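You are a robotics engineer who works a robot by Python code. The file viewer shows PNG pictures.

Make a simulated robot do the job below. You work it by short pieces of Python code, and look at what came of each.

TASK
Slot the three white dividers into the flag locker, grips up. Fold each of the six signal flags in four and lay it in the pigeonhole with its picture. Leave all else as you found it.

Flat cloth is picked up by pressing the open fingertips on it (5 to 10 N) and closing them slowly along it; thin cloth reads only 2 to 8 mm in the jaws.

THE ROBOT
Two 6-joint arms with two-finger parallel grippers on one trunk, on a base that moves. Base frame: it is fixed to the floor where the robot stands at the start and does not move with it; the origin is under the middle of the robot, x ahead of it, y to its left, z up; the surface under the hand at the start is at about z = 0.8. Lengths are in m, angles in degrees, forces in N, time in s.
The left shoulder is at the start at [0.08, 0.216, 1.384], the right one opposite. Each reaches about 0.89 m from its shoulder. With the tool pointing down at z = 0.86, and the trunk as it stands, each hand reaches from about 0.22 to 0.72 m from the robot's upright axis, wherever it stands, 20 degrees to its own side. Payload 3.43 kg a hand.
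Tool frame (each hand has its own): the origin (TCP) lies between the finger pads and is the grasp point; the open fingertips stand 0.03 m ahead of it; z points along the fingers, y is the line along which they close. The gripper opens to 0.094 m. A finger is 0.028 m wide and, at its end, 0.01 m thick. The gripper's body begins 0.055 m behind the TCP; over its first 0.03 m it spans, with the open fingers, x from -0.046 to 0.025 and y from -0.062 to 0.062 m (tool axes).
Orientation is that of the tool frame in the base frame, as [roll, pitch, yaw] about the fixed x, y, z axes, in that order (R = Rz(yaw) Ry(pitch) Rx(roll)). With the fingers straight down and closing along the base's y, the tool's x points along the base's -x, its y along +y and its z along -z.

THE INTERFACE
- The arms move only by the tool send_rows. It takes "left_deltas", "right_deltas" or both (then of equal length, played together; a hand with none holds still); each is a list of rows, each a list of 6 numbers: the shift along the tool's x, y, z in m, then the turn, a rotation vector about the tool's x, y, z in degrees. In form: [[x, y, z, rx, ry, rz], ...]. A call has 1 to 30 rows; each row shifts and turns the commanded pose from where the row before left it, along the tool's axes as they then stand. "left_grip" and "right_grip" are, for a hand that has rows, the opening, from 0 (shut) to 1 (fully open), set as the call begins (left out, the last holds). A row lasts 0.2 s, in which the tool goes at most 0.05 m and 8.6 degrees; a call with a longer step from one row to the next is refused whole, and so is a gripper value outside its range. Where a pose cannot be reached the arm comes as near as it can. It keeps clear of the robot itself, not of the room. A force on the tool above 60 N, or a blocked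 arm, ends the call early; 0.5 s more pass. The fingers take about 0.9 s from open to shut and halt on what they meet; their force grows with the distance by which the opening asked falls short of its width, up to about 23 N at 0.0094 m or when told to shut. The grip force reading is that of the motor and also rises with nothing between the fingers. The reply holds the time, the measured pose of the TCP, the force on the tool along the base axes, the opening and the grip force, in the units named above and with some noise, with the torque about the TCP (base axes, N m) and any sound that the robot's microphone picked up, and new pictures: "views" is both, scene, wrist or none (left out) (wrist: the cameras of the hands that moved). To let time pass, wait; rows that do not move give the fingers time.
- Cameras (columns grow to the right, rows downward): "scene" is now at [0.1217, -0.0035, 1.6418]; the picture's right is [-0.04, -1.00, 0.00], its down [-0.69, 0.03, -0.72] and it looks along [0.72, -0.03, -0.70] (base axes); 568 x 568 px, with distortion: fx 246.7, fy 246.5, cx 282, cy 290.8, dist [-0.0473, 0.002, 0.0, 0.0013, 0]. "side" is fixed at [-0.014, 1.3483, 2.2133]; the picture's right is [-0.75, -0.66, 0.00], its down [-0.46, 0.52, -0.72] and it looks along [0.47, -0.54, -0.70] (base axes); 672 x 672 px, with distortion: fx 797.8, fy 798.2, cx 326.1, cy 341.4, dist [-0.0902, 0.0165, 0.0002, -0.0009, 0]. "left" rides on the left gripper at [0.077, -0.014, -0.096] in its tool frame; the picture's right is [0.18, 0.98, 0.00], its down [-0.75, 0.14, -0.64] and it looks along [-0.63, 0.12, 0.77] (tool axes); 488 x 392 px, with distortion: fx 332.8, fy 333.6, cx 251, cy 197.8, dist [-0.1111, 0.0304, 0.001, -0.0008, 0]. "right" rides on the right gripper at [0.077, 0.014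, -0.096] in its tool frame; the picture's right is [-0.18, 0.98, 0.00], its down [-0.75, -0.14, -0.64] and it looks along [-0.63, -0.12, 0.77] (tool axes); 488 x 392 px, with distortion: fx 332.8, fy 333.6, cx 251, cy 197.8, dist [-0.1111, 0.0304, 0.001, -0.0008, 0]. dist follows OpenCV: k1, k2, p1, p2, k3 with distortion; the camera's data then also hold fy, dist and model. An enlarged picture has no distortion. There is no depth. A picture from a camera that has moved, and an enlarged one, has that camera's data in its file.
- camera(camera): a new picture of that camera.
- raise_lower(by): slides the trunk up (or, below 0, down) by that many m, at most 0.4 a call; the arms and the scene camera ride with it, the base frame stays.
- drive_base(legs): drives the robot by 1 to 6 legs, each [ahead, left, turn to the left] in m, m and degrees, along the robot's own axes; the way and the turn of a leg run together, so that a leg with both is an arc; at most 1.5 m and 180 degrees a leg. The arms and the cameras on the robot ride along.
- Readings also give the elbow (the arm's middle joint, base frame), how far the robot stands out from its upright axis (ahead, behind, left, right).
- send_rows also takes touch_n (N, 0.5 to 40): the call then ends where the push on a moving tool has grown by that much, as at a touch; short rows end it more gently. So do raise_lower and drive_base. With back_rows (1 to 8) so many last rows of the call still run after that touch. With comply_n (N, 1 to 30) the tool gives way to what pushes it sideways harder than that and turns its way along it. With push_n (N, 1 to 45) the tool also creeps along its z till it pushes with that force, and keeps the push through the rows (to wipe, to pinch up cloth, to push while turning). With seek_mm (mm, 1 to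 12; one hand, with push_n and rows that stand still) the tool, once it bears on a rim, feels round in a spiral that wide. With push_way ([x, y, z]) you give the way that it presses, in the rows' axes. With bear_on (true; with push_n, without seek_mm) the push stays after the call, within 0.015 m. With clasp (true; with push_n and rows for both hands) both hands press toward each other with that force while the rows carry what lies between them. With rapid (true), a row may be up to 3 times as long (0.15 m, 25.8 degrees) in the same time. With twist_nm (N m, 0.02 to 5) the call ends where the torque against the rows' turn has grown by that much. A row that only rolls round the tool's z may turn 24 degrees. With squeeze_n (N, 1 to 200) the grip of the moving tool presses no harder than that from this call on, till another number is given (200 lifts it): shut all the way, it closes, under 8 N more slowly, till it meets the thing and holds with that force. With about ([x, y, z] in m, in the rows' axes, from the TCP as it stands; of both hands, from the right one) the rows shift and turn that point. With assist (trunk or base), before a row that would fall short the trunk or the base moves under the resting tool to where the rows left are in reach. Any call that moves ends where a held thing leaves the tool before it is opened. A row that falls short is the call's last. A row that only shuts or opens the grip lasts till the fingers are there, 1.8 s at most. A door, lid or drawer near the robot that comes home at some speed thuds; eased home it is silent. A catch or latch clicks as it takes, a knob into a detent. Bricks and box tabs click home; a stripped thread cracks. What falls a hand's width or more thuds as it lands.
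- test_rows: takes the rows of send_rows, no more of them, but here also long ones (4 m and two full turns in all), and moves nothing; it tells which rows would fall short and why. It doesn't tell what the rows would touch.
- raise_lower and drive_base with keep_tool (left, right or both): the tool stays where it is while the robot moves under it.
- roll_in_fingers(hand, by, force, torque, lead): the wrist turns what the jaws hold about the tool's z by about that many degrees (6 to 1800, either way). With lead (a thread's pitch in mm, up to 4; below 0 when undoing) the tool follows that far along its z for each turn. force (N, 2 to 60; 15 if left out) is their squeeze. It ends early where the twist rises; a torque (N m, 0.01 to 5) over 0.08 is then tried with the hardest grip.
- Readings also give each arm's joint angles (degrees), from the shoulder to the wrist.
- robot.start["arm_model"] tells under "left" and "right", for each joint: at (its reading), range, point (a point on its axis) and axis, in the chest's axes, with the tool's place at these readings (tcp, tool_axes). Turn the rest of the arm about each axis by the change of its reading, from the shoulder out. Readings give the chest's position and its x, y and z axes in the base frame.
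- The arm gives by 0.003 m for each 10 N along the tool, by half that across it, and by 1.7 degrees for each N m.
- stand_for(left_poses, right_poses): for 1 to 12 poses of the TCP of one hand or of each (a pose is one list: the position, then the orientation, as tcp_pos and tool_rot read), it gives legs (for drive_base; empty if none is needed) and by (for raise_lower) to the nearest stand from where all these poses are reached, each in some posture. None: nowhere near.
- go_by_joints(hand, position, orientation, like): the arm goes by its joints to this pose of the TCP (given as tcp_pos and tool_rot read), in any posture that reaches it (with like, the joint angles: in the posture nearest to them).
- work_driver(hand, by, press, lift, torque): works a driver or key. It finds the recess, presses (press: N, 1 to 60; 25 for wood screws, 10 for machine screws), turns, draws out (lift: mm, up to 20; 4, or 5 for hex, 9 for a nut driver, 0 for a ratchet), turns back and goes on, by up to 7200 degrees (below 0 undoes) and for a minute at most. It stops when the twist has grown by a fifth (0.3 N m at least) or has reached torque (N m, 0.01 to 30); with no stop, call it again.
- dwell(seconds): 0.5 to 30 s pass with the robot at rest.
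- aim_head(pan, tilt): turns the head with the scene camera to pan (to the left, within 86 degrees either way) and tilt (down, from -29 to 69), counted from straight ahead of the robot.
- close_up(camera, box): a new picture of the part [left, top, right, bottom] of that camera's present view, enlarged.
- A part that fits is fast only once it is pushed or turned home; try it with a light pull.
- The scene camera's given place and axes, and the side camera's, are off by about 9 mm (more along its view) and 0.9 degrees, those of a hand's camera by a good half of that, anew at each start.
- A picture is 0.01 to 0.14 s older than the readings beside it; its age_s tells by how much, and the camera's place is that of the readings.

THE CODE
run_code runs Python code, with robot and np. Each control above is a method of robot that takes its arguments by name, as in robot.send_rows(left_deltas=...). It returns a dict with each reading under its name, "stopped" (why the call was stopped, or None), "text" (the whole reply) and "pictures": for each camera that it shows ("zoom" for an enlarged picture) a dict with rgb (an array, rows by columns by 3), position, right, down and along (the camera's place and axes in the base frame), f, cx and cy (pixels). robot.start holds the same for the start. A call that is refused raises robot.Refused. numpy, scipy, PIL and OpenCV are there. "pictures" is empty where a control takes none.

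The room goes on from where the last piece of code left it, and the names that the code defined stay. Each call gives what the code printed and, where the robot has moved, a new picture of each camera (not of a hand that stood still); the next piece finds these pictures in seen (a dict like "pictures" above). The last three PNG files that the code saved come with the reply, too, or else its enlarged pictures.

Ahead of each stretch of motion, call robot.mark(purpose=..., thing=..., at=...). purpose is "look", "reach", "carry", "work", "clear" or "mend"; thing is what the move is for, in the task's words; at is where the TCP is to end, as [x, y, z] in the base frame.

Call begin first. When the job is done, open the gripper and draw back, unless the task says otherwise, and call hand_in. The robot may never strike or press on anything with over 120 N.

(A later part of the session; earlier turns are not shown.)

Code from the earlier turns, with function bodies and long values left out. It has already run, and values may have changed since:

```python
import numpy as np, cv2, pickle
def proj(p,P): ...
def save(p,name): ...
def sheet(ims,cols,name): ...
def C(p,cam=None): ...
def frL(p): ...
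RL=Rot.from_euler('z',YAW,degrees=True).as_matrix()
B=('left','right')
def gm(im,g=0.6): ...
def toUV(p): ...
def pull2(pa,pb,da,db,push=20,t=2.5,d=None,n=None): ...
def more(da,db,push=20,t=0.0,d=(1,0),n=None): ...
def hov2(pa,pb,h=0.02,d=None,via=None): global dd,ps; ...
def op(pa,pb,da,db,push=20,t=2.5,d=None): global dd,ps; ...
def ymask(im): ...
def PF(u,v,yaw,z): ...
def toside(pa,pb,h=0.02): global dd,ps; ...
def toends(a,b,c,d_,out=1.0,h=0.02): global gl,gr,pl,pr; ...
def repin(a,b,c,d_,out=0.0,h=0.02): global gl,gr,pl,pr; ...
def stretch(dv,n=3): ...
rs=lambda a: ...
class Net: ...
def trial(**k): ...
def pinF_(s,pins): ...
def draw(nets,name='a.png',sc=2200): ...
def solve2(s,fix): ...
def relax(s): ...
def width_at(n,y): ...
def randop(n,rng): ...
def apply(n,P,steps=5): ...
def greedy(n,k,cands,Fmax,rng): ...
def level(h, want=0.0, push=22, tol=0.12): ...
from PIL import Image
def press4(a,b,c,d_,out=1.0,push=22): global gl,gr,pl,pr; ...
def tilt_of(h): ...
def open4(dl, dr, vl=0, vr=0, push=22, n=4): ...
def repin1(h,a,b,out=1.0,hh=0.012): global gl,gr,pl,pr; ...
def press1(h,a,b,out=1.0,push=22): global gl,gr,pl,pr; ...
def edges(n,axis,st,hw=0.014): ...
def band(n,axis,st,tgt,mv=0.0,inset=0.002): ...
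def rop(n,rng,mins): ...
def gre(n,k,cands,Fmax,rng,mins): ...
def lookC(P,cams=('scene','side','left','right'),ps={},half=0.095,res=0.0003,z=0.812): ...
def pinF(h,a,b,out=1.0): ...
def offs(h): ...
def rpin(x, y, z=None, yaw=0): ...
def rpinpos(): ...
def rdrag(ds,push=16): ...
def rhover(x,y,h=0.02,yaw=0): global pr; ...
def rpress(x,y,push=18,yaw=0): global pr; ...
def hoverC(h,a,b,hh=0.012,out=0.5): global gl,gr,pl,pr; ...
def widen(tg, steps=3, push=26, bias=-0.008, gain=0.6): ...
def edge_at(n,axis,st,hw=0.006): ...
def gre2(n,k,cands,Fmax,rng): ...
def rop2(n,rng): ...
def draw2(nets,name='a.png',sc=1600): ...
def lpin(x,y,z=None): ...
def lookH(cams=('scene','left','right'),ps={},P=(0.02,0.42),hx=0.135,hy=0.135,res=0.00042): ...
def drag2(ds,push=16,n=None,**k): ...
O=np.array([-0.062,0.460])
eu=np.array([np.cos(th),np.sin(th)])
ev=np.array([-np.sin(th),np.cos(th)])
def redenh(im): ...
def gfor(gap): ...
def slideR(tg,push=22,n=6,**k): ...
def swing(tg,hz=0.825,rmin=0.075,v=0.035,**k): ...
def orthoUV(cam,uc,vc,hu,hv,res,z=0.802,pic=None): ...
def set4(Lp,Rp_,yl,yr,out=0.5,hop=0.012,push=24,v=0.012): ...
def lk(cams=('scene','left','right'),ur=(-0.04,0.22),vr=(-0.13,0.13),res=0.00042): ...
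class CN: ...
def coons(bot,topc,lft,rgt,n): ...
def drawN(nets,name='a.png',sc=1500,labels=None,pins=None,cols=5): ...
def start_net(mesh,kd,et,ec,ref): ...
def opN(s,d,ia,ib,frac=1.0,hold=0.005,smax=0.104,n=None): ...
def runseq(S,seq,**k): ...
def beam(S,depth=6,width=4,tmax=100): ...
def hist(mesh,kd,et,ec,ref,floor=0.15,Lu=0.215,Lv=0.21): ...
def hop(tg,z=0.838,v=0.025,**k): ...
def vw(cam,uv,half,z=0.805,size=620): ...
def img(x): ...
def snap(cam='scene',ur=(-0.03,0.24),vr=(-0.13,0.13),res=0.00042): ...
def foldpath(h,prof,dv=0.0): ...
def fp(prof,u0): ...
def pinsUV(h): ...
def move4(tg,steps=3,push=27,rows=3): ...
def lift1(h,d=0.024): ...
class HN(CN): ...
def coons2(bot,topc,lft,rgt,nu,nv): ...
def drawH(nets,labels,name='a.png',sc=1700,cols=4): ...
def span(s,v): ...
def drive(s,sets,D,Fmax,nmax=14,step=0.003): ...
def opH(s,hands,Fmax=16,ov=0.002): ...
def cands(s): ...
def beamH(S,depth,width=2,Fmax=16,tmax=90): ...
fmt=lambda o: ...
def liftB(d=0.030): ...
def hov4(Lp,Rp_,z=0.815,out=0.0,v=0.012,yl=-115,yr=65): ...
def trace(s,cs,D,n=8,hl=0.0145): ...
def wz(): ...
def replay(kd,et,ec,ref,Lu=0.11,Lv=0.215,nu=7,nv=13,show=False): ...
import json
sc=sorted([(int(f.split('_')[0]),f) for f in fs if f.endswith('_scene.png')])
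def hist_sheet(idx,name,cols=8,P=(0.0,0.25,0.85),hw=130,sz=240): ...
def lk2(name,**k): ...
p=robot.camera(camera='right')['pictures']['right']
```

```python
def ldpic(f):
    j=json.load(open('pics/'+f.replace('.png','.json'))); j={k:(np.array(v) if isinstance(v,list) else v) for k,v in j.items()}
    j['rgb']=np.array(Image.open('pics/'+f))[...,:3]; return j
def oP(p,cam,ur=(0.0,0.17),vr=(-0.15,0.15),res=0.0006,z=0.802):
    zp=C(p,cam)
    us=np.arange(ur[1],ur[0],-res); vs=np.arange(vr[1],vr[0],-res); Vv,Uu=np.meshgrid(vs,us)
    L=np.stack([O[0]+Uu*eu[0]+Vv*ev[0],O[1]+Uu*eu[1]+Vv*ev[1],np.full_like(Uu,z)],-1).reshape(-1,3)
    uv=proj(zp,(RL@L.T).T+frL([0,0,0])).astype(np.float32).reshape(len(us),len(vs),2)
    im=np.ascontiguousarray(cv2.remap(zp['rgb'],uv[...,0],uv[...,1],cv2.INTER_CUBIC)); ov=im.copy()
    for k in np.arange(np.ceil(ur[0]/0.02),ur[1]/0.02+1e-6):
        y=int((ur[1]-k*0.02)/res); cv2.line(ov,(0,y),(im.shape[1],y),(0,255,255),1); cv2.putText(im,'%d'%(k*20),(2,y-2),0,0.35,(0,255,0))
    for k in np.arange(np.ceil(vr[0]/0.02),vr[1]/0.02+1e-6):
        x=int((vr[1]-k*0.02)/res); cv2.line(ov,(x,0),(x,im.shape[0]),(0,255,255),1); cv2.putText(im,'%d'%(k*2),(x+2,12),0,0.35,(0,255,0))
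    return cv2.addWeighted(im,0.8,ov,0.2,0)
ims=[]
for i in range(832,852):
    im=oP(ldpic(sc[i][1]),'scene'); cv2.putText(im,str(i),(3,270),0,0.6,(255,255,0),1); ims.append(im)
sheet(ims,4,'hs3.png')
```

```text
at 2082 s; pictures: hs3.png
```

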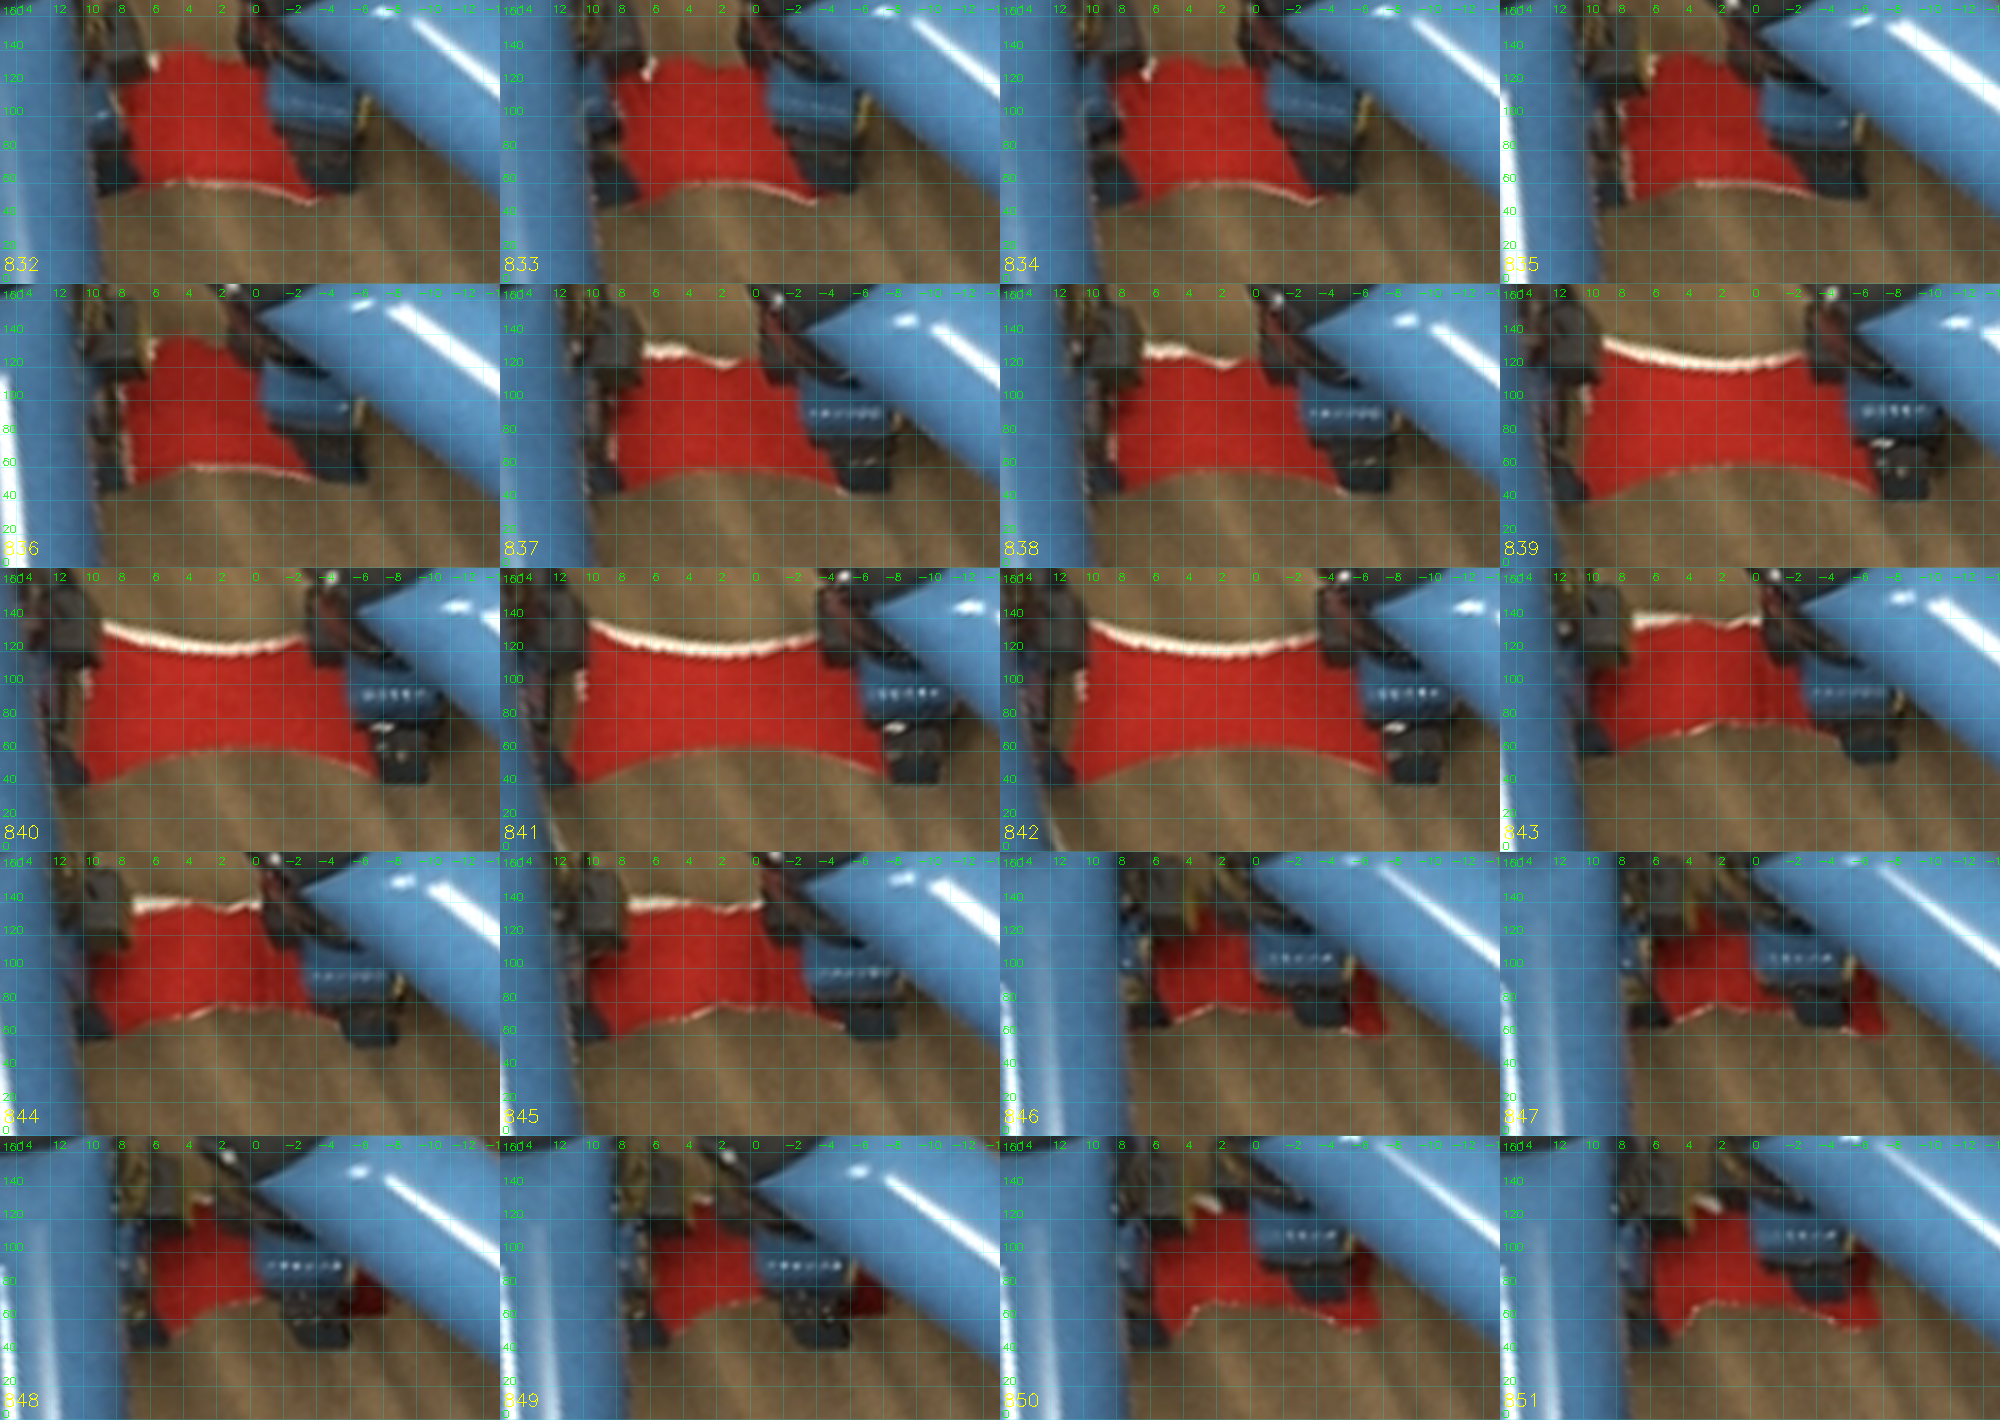

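```python
lift1('right',0.030)
lk2('v10.png',ur=(0.0,0.16),vr=(-0.14,0.14),res=0.0004,cams=('scene','right'))
```

```text
right lifted [-0.0226  0.3335  0.8155] None
at 2083 s; pictures: scene, right, side, v10.png
```

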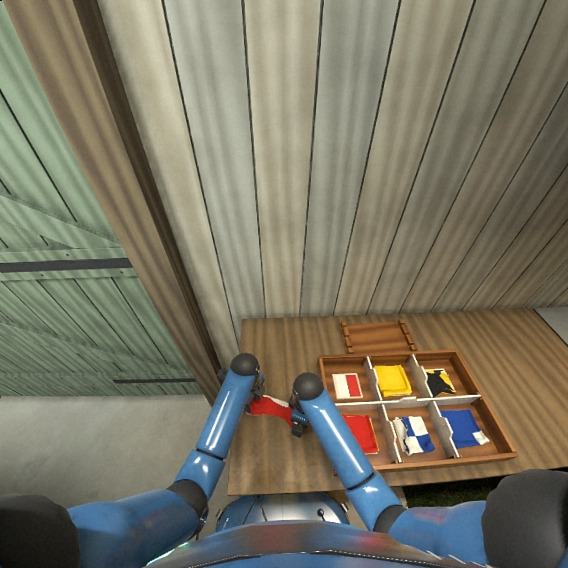

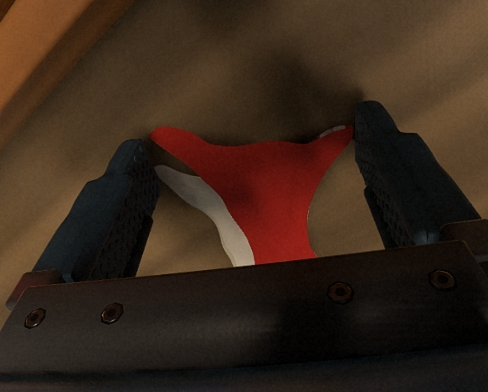

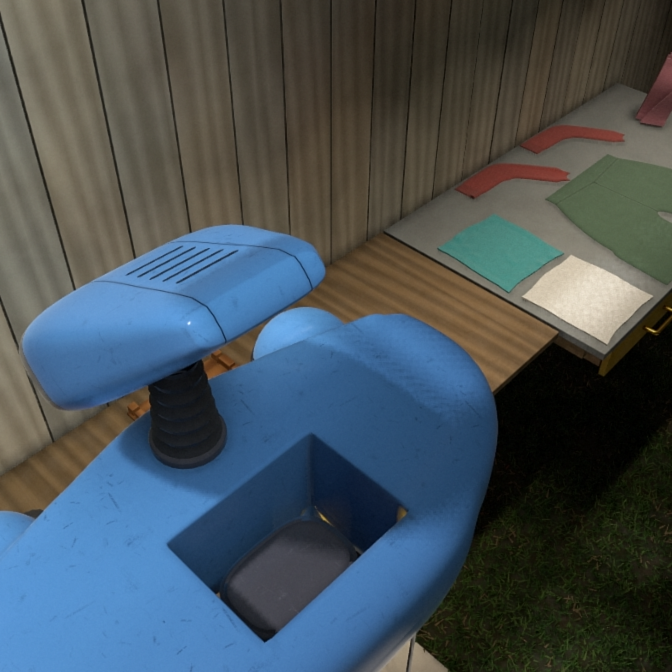

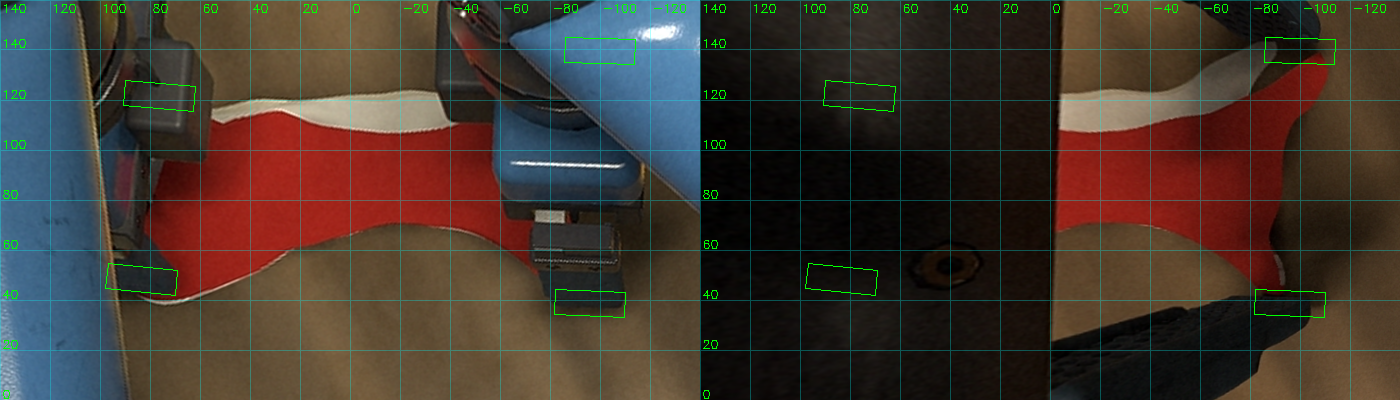

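```python
hov4(None,((0.0755,-0.026),(0.1035,-0.0285)),z=0.811,out=0.0,yr=60)
lk2('v9.png',ur=(0.03,0.15),vr=(-0.09,0.03),res=0.00025,cams=('scene','right'))
set4(None,((0.0755,-0.026),(0.1035,-0.0285)),-120,60,out=0.5,hop=0.004,push=38)
widen({'right':(0.016,0.006,0.0)},steps=4,push=39,bias=0.0)
print(np.round(pinsUV('right'),4).tolist())
lk2('v10.png',ur=(0.0,0.16),vr=(-0.14,0.14),res=0.0004)
```

```text
None [(np.float64(0.8106), [[0.0756, -0.0258], [0.1033, -0.028]])]
right gap 0.0181 yaw 59.9
None [('right', [0.4, 0.4, 0.5])]
right F [-4.3 -3.9 37.9] load share to the far/left finger -0.21 tilt -0.00 tip [0.0078 0.3978 0.8011] gap 0.0178
right F [-2.4 -6.3 39.4] off -0.002 tilt -0.00 [0.0083 0.3986 0.8011] 0.022
right F [ 2.1 -5.8 39.3] off -0.008 tilt 0.10 [0.0088 0.3994 0.8011] 0.0272
right F [ 0.8 -4.4 38.9] off -0.003 tilt -0.10 [0.0078 0.4004 0.8011] 0.0334
right F [ 1.3 -2.8 39.2] off -0.005 tilt -0.10 [0.0069 0.4013 0.8011] 0.0376
[[0.0636, -0.0218], [0.1109, -0.0264]]
at 2091 s; pictures: scene, right, side, v9.png
```

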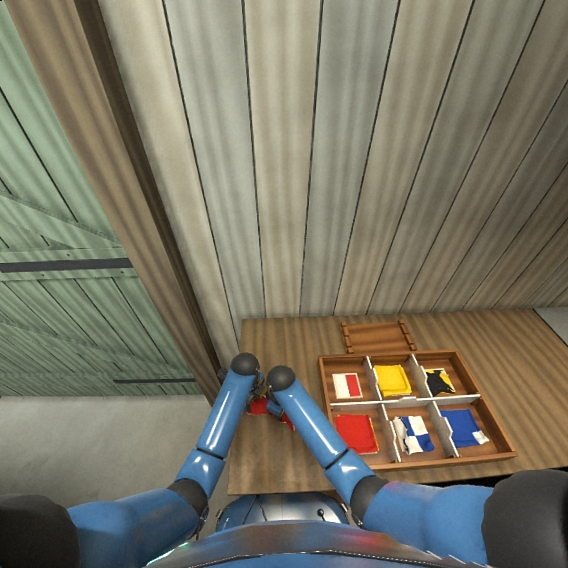

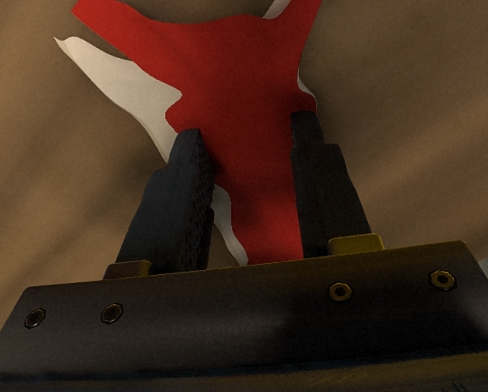

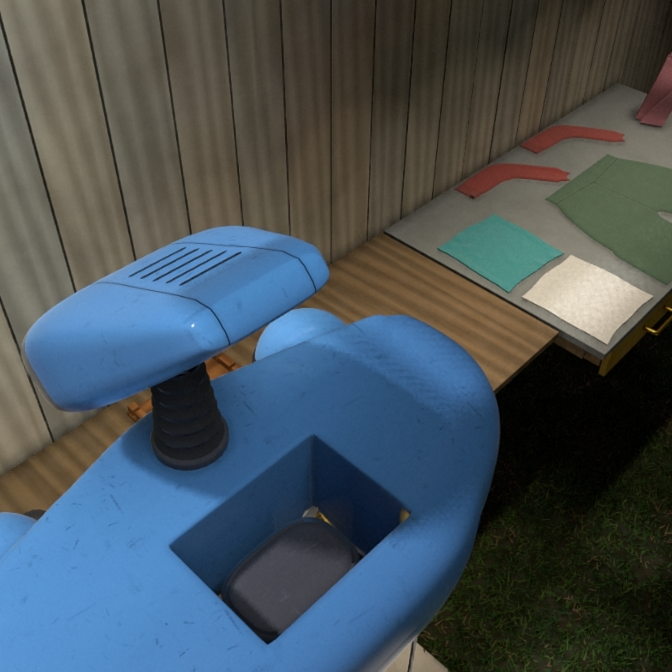

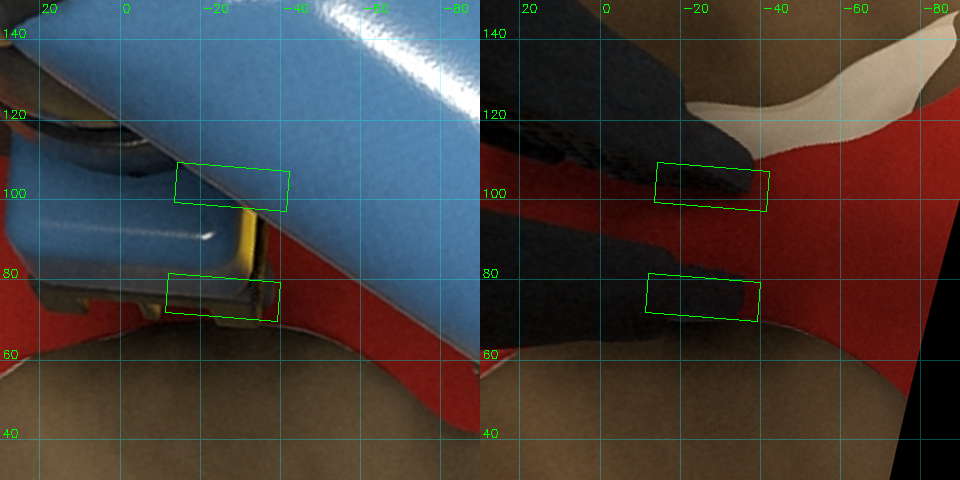

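View /workdir/runs/start0/v10.png

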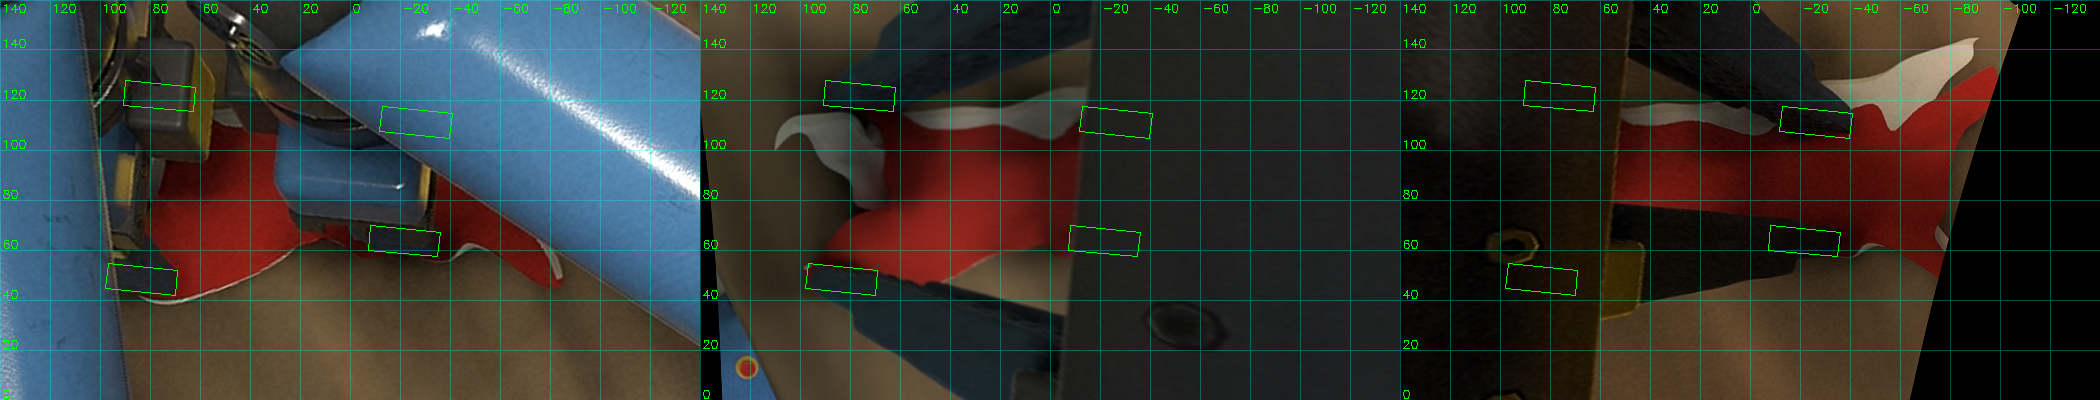

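```python
widen({'right':(0.016,0.005,-0.004),'left':(0.008,0.006,0.010)},steps=5,push=39,bias=0.0)
for h in B: print(np.round(pinsUV(h),4).tolist())
lk2('v11.png',ur=(0.0,0.16),vr=(-0.12,0.14),res=0.0004)
```

```text
right F [ 2.6 -2.7 37.5] off -0.002 tilt -0.10 [0.006  0.4019 0.8011] 0.04
left F [-6.  -7.7 39.6] off -0.001 tilt -0.10 [0.0492 0.4972 0.8009] 0.0664
right F [ 3.1  0.3 39.4] off -0.008 tilt -0.10 [0.0049 0.4026 0.8011] 0.0438
left F [-4.6 -8.9 38.4] off 0.003 tilt -0.10 [0.05   0.4989 0.8009] 0.069
right F [ 0.1  3.7 38.7] off 0.005 tilt -0.10 [0.0032 0.4035 0.8011] 0.0482
left F [ -3.9 -11.5  38.9] off -0.003 tilt -0.10 [0.0507 0.5006 0.8009] 0.0718
right F [ 2.2  3.3 37.8] off -0.007 tilt -0.10 [0.0022 0.404  0.8011] 0.052
left F [ -8.2 -11.6  40. ] off 0.010 tilt -0.20 [0.0513 0.502  0.8009] 0.0742
right F [ 1.3  5.2 37.4] off -0.001 tilt -0.10 [0.001  0.4042 0.8011] 0.0564
left F [ -4.2 -13.5  37.2] off -0.010 tilt -0.10 [0.0525 0.5037 0.8009] 0.0772
[[0.0419, 0.092], [0.1287, 0.0839]]
[[0.0476, -0.0209], [0.1138, -0.0269]]
at 2095 s; pictures: scene, right, left, side, v11.png
```

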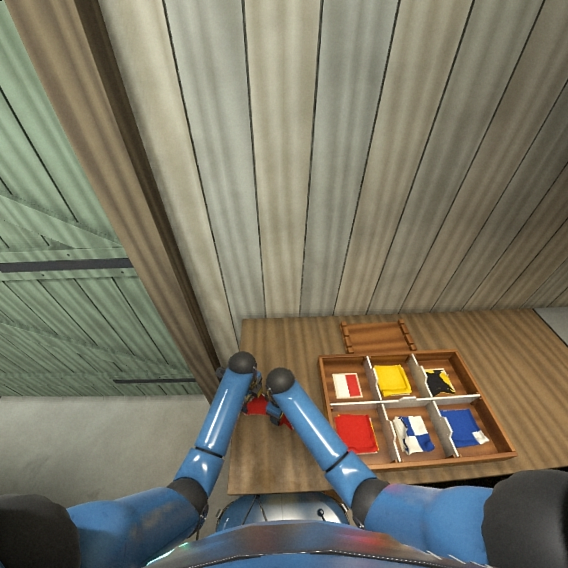

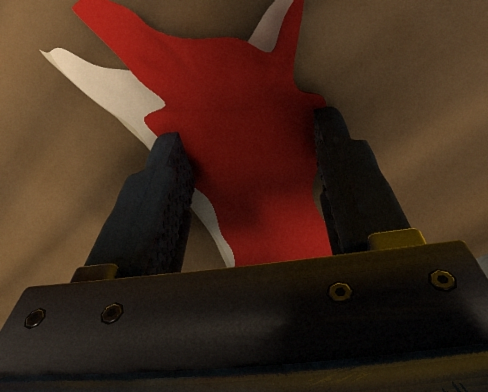

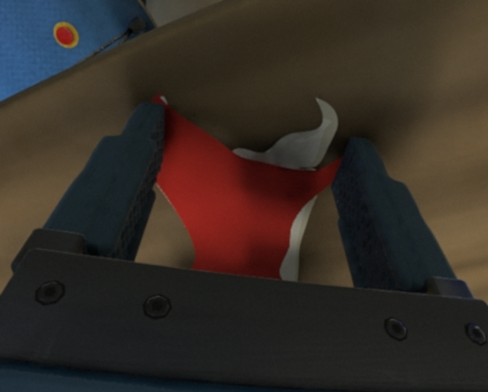

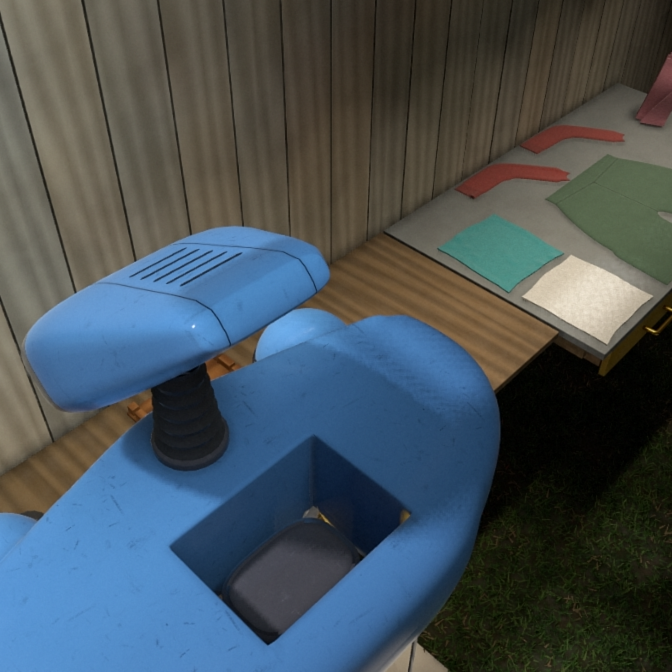

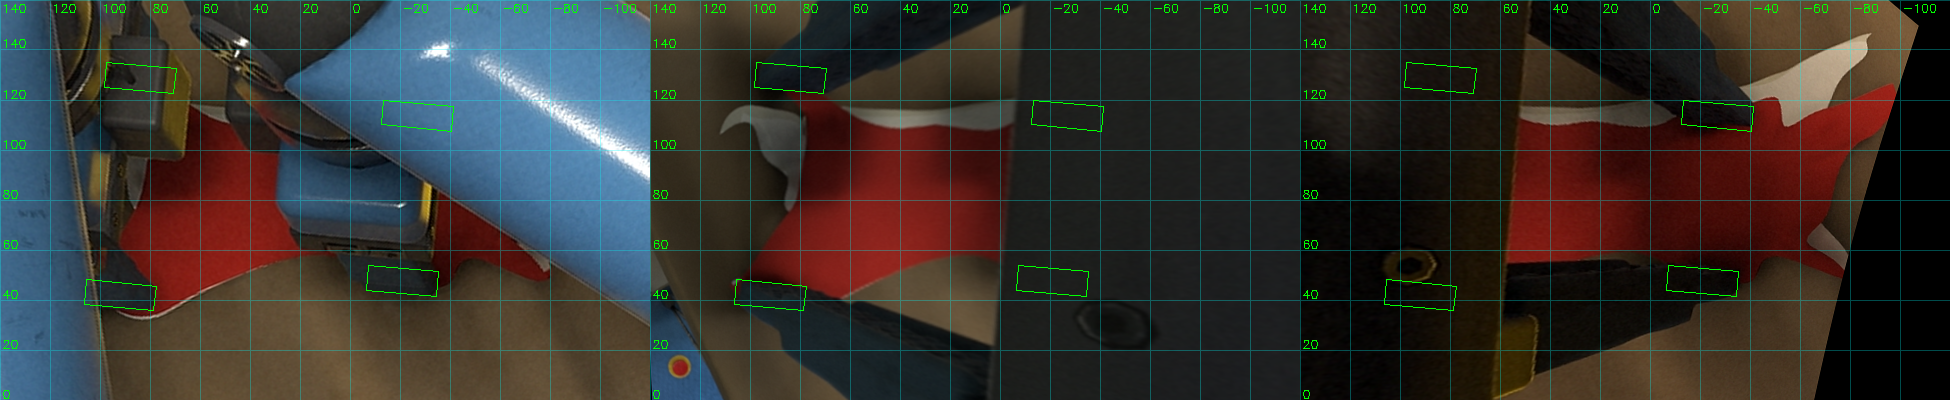

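```python
liftB(0.030)
lk2('v11.png',ur=(0.0,0.16),vr=(-0.12,0.14),res=0.0004,cams=('left',))
hov4(((0.061,0.022),(0.107,0.018)),((0.054,-0.083),(0.130,-0.089)),z=0.8135,out=0.0,yl=-120,yr=60)
lk2('v12.png',ur=(0.0,0.16),vr=(-0.12,0.14),res=0.0004)
```

```text
lifted [(array([0.0801, 0.0942]), np.float64(0.8118)), (array([ 0.0788, -0.0305]), np.float64(0.8126))] None
None [(np.float64(0.8133), [[0.0611, 0.0222], [0.1075, 0.0182]]), (np.float64(0.814), [[0.0545, -0.0824], [0.1302, -0.0886]])]
at 2100 s; pictures: scene, right, left, side, v11.png, v12.png
```

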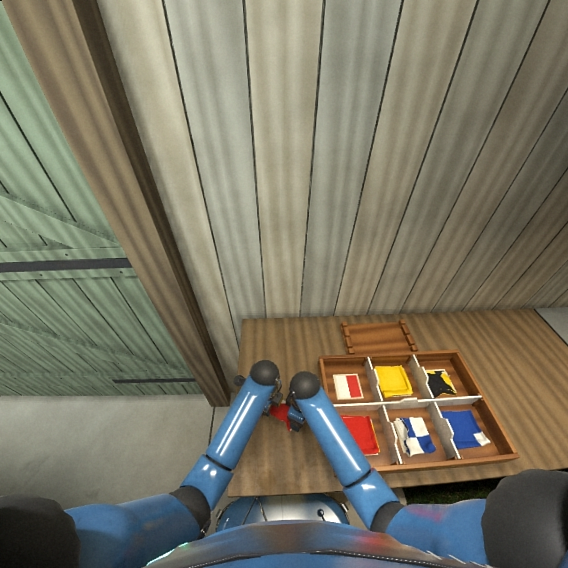

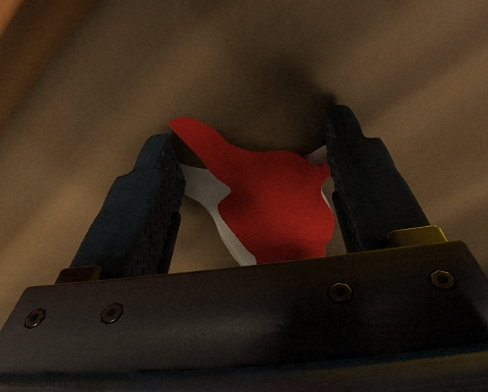

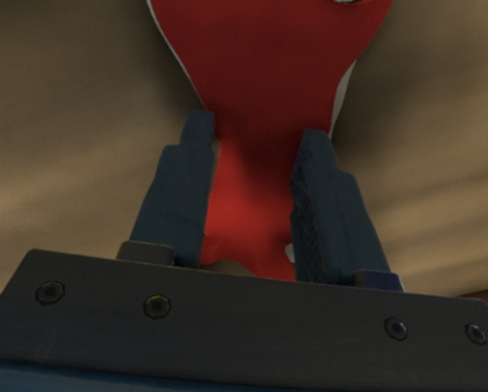

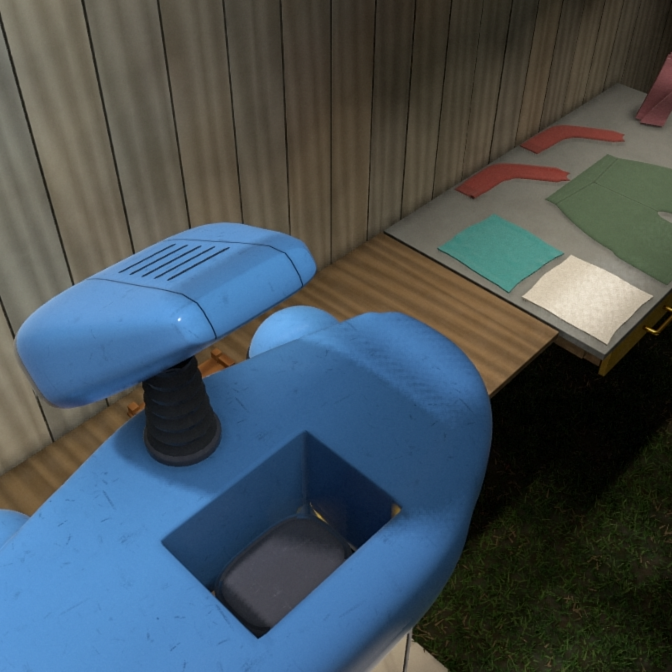

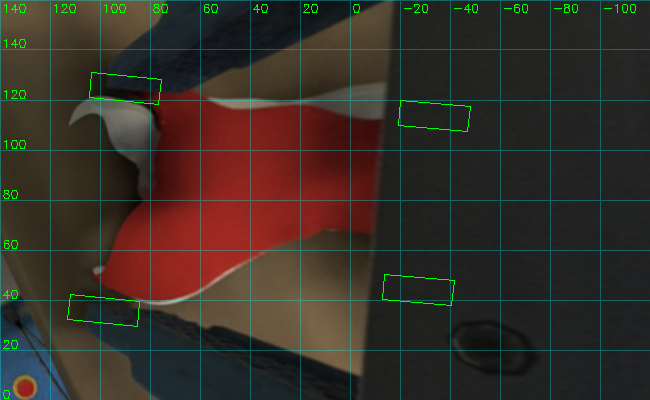

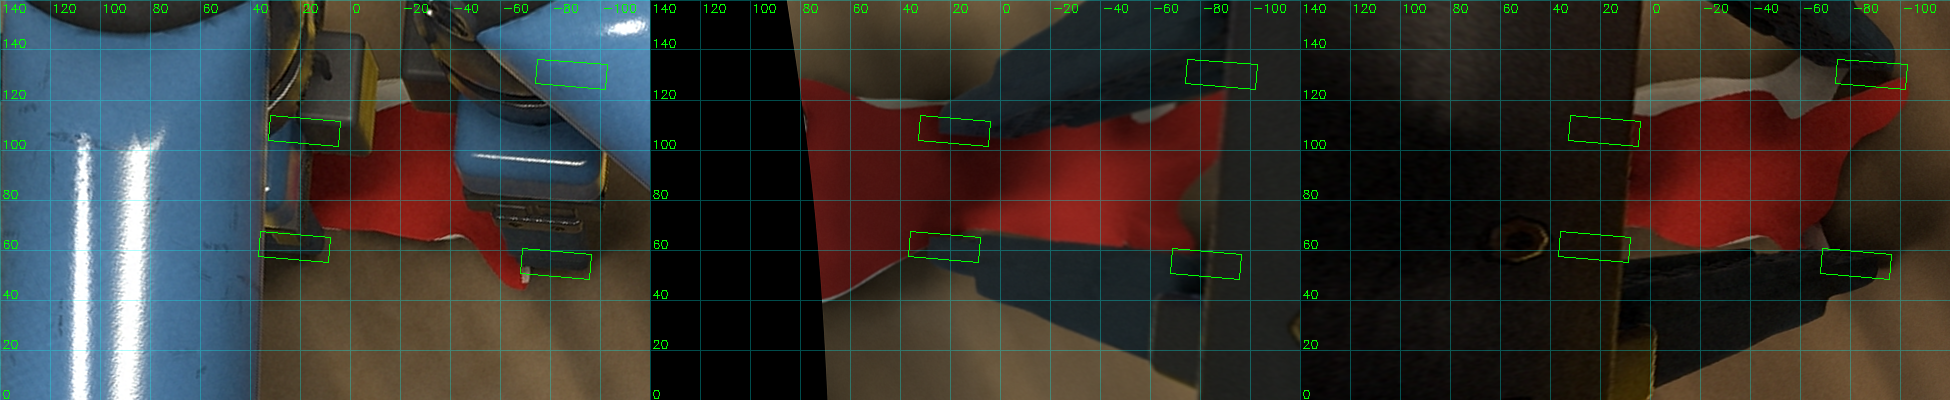

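```python
def oL(p,cam,P,hx=0.16,hy=0.2,res=0.001,z=0.802):
    zp=C(p,cam); xs=np.arange(P[0]+hx,P[0]-hx,-res)[:int(2*hx/res)]; ys=np.arange(P[1]+hy,P[1]-hy,-res)[:int(2*hy/res)]; Yy,Xx=np.meshgrid(ys,xs)
    L=np.stack([Xx,Yy,np.full_like(Xx,z)],-1).reshape(-1,3)
    uv=proj(zp,(RL@L.T).T+frL([0,0,0])).astype(np.float32).reshape(len(xs),len(ys),2)
    im=np.ascontiguousarray(cv2.remap(zp['rgb'],uv[...,0],uv[...,1],cv2.INTER_CUBIC)); ov=im.copy()
    for k in range(0,im.shape[0],int(0.05/res)): cv2.line(ov,(0,k),(im.shape[1],k),(0,255,255),1)
    for k in range(0,im.shape[1],int(0.05/res)): cv2.line(ov,(k,0),(k,im.shape[0]),(0,255,255),1)
    return cv2.addWeighted(im,0.8,ov,0.2,0)
ims=[]
for i in range(410,650,8):
    im=oL(ldpic(sc[i][1]),'scene',(0.1,-0.47)); cv2.putText(im,str(i),(3,20),0,0.6,(255,255,0),1); ims.append(im)
sheet(ims,5,'hs4.png')
ims=[]
for i in range(750,800,2):
    im=oL(ldpic(sc[i][1]),'scene',(0.0,0.43),hx=0.18); cv2.putText(im,str(i),(3,20),0,0.6,(255,255,0),1); ims.append(im)
sheet(ims,5,'hs5.png')
```

```text
at 2100 s; pictures: hs4.png, hs5.png
```

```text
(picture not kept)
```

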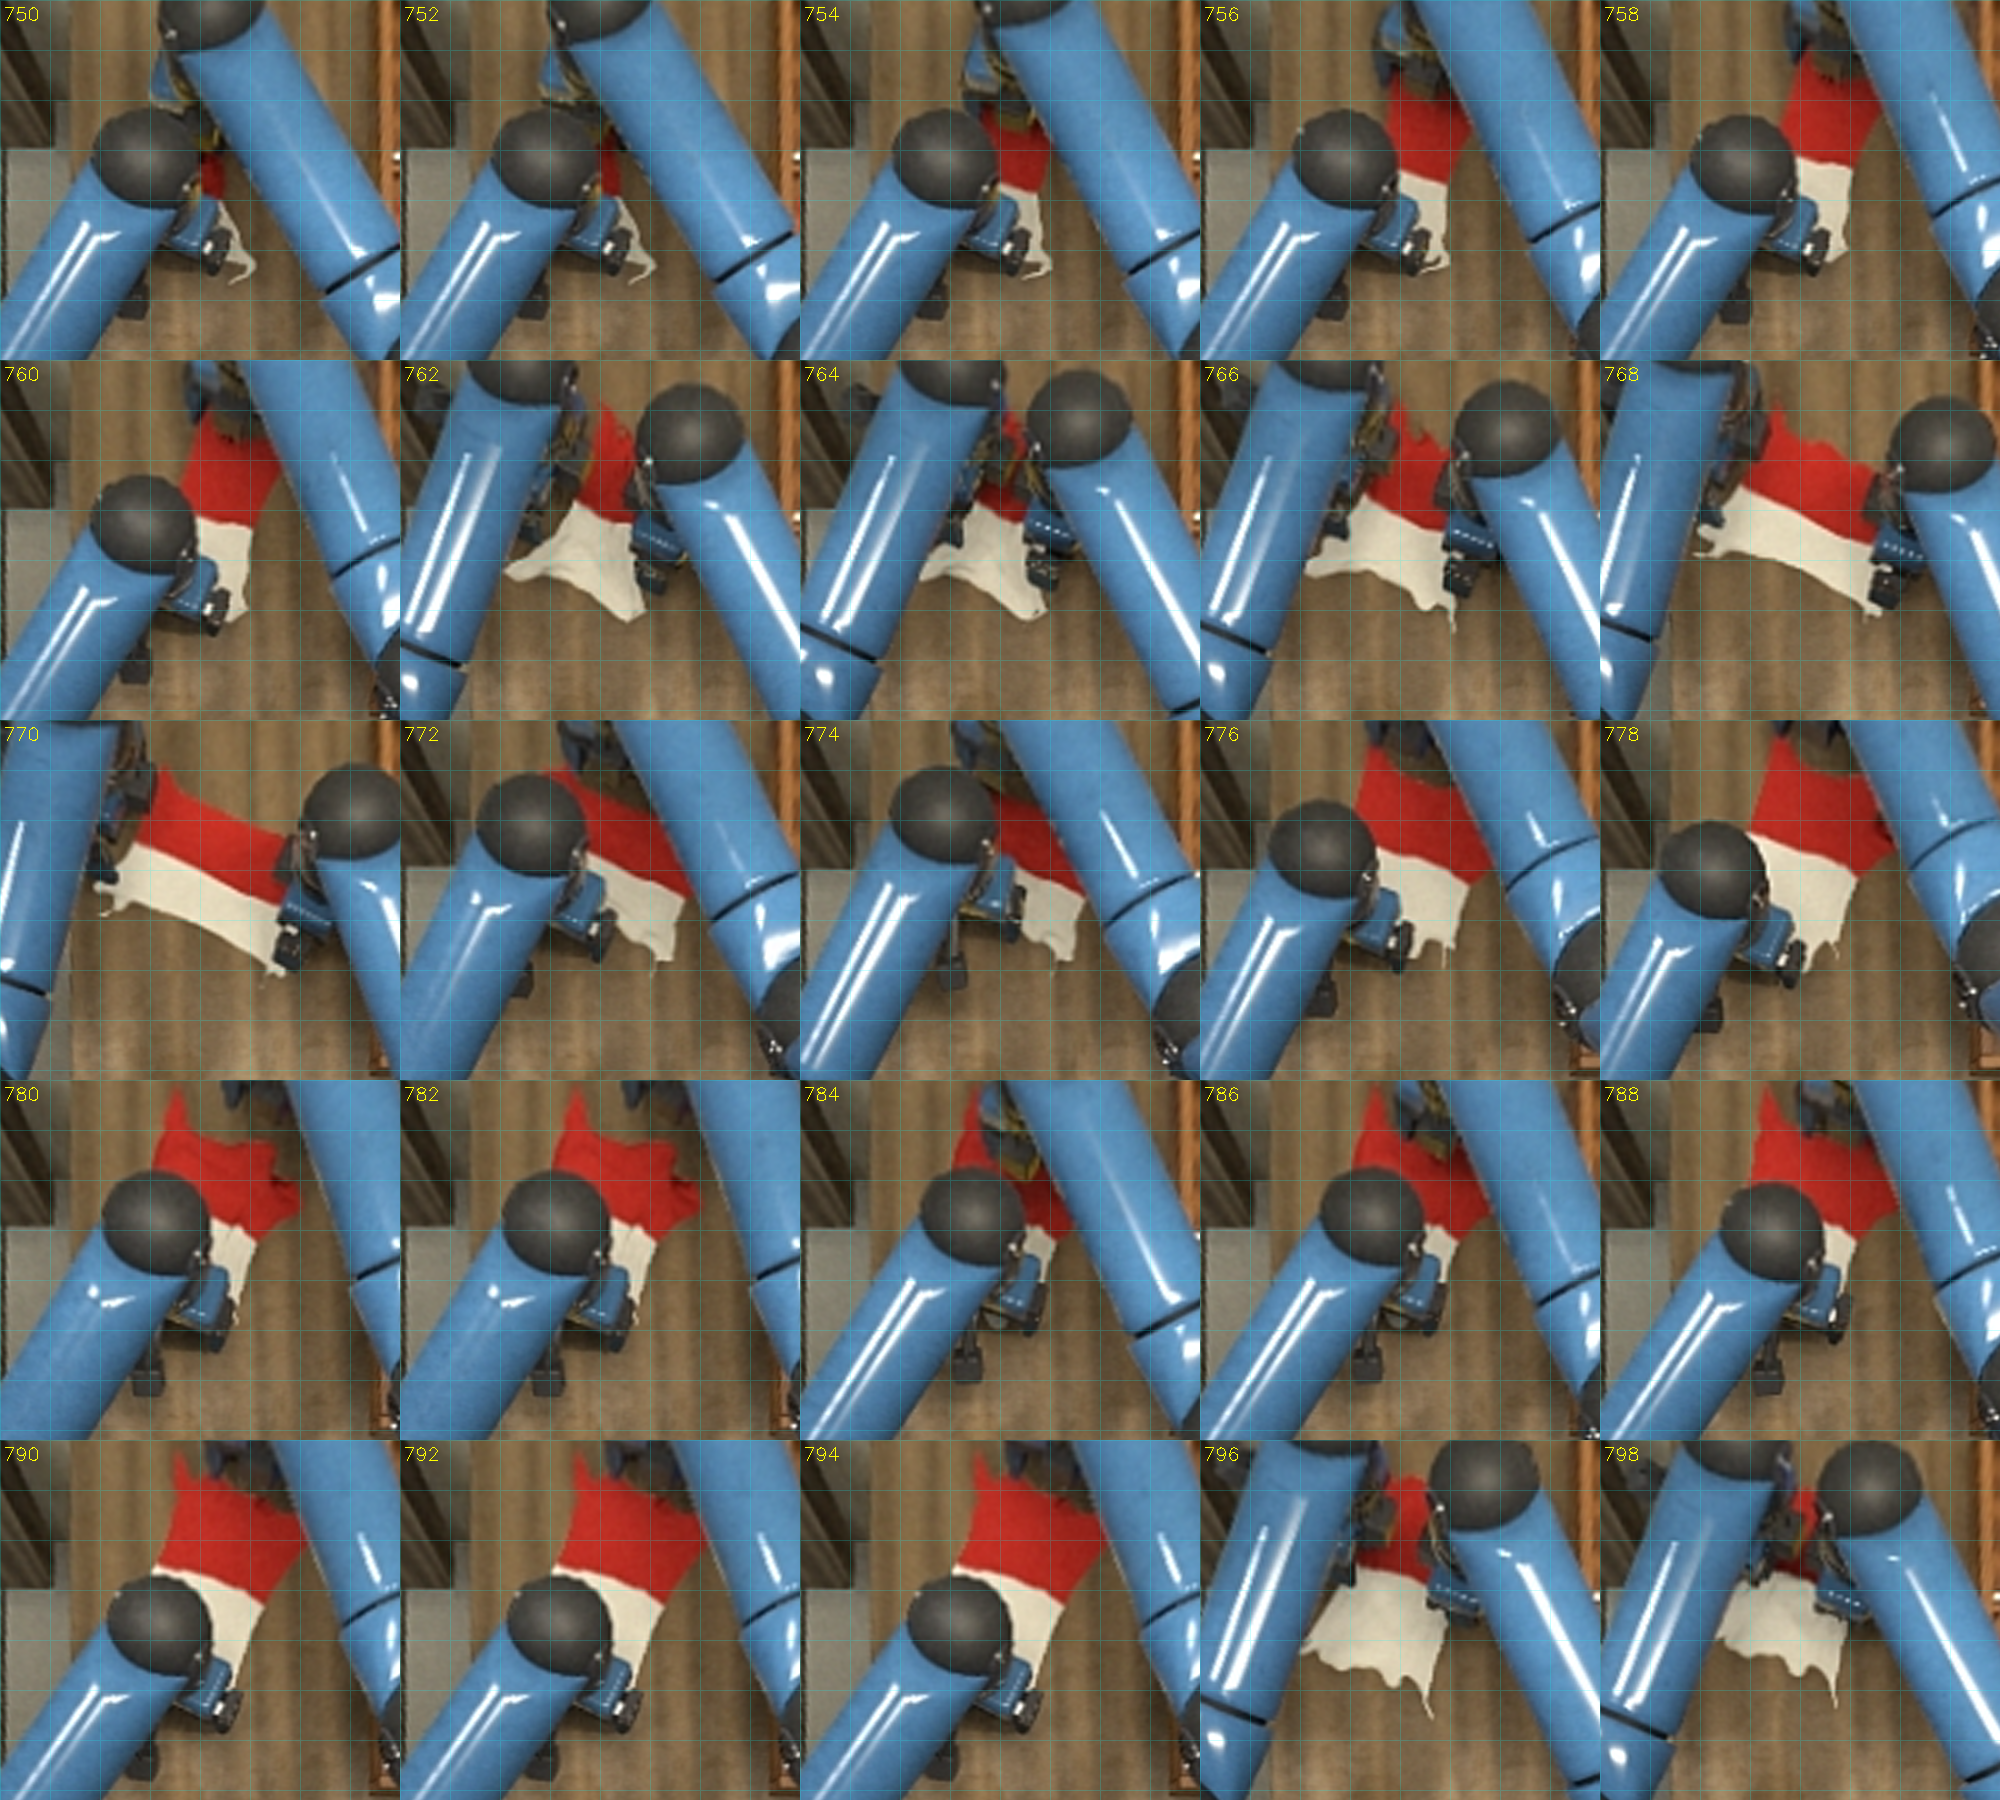

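```python
hov4(((0.046,0.087),(0.119,0.082)),((0.052,-0.063),(0.117,-0.071)),z=0.8125,out=0.0,yl=-120,yr=60,v=0.02)
lk2('v13.png',ur=(0.02,0.16),vr=(-0.12,0.13),res=0.00036)
```

```text
None [(np.float64(0.812), [[0.0459, 0.0872], [0.1194, 0.0822]]), (np.float64(0.8128), [[0.0527, -0.0634], [0.1174, -0.071]])]
at 2102 s; pictures: scene, right, left, side
```

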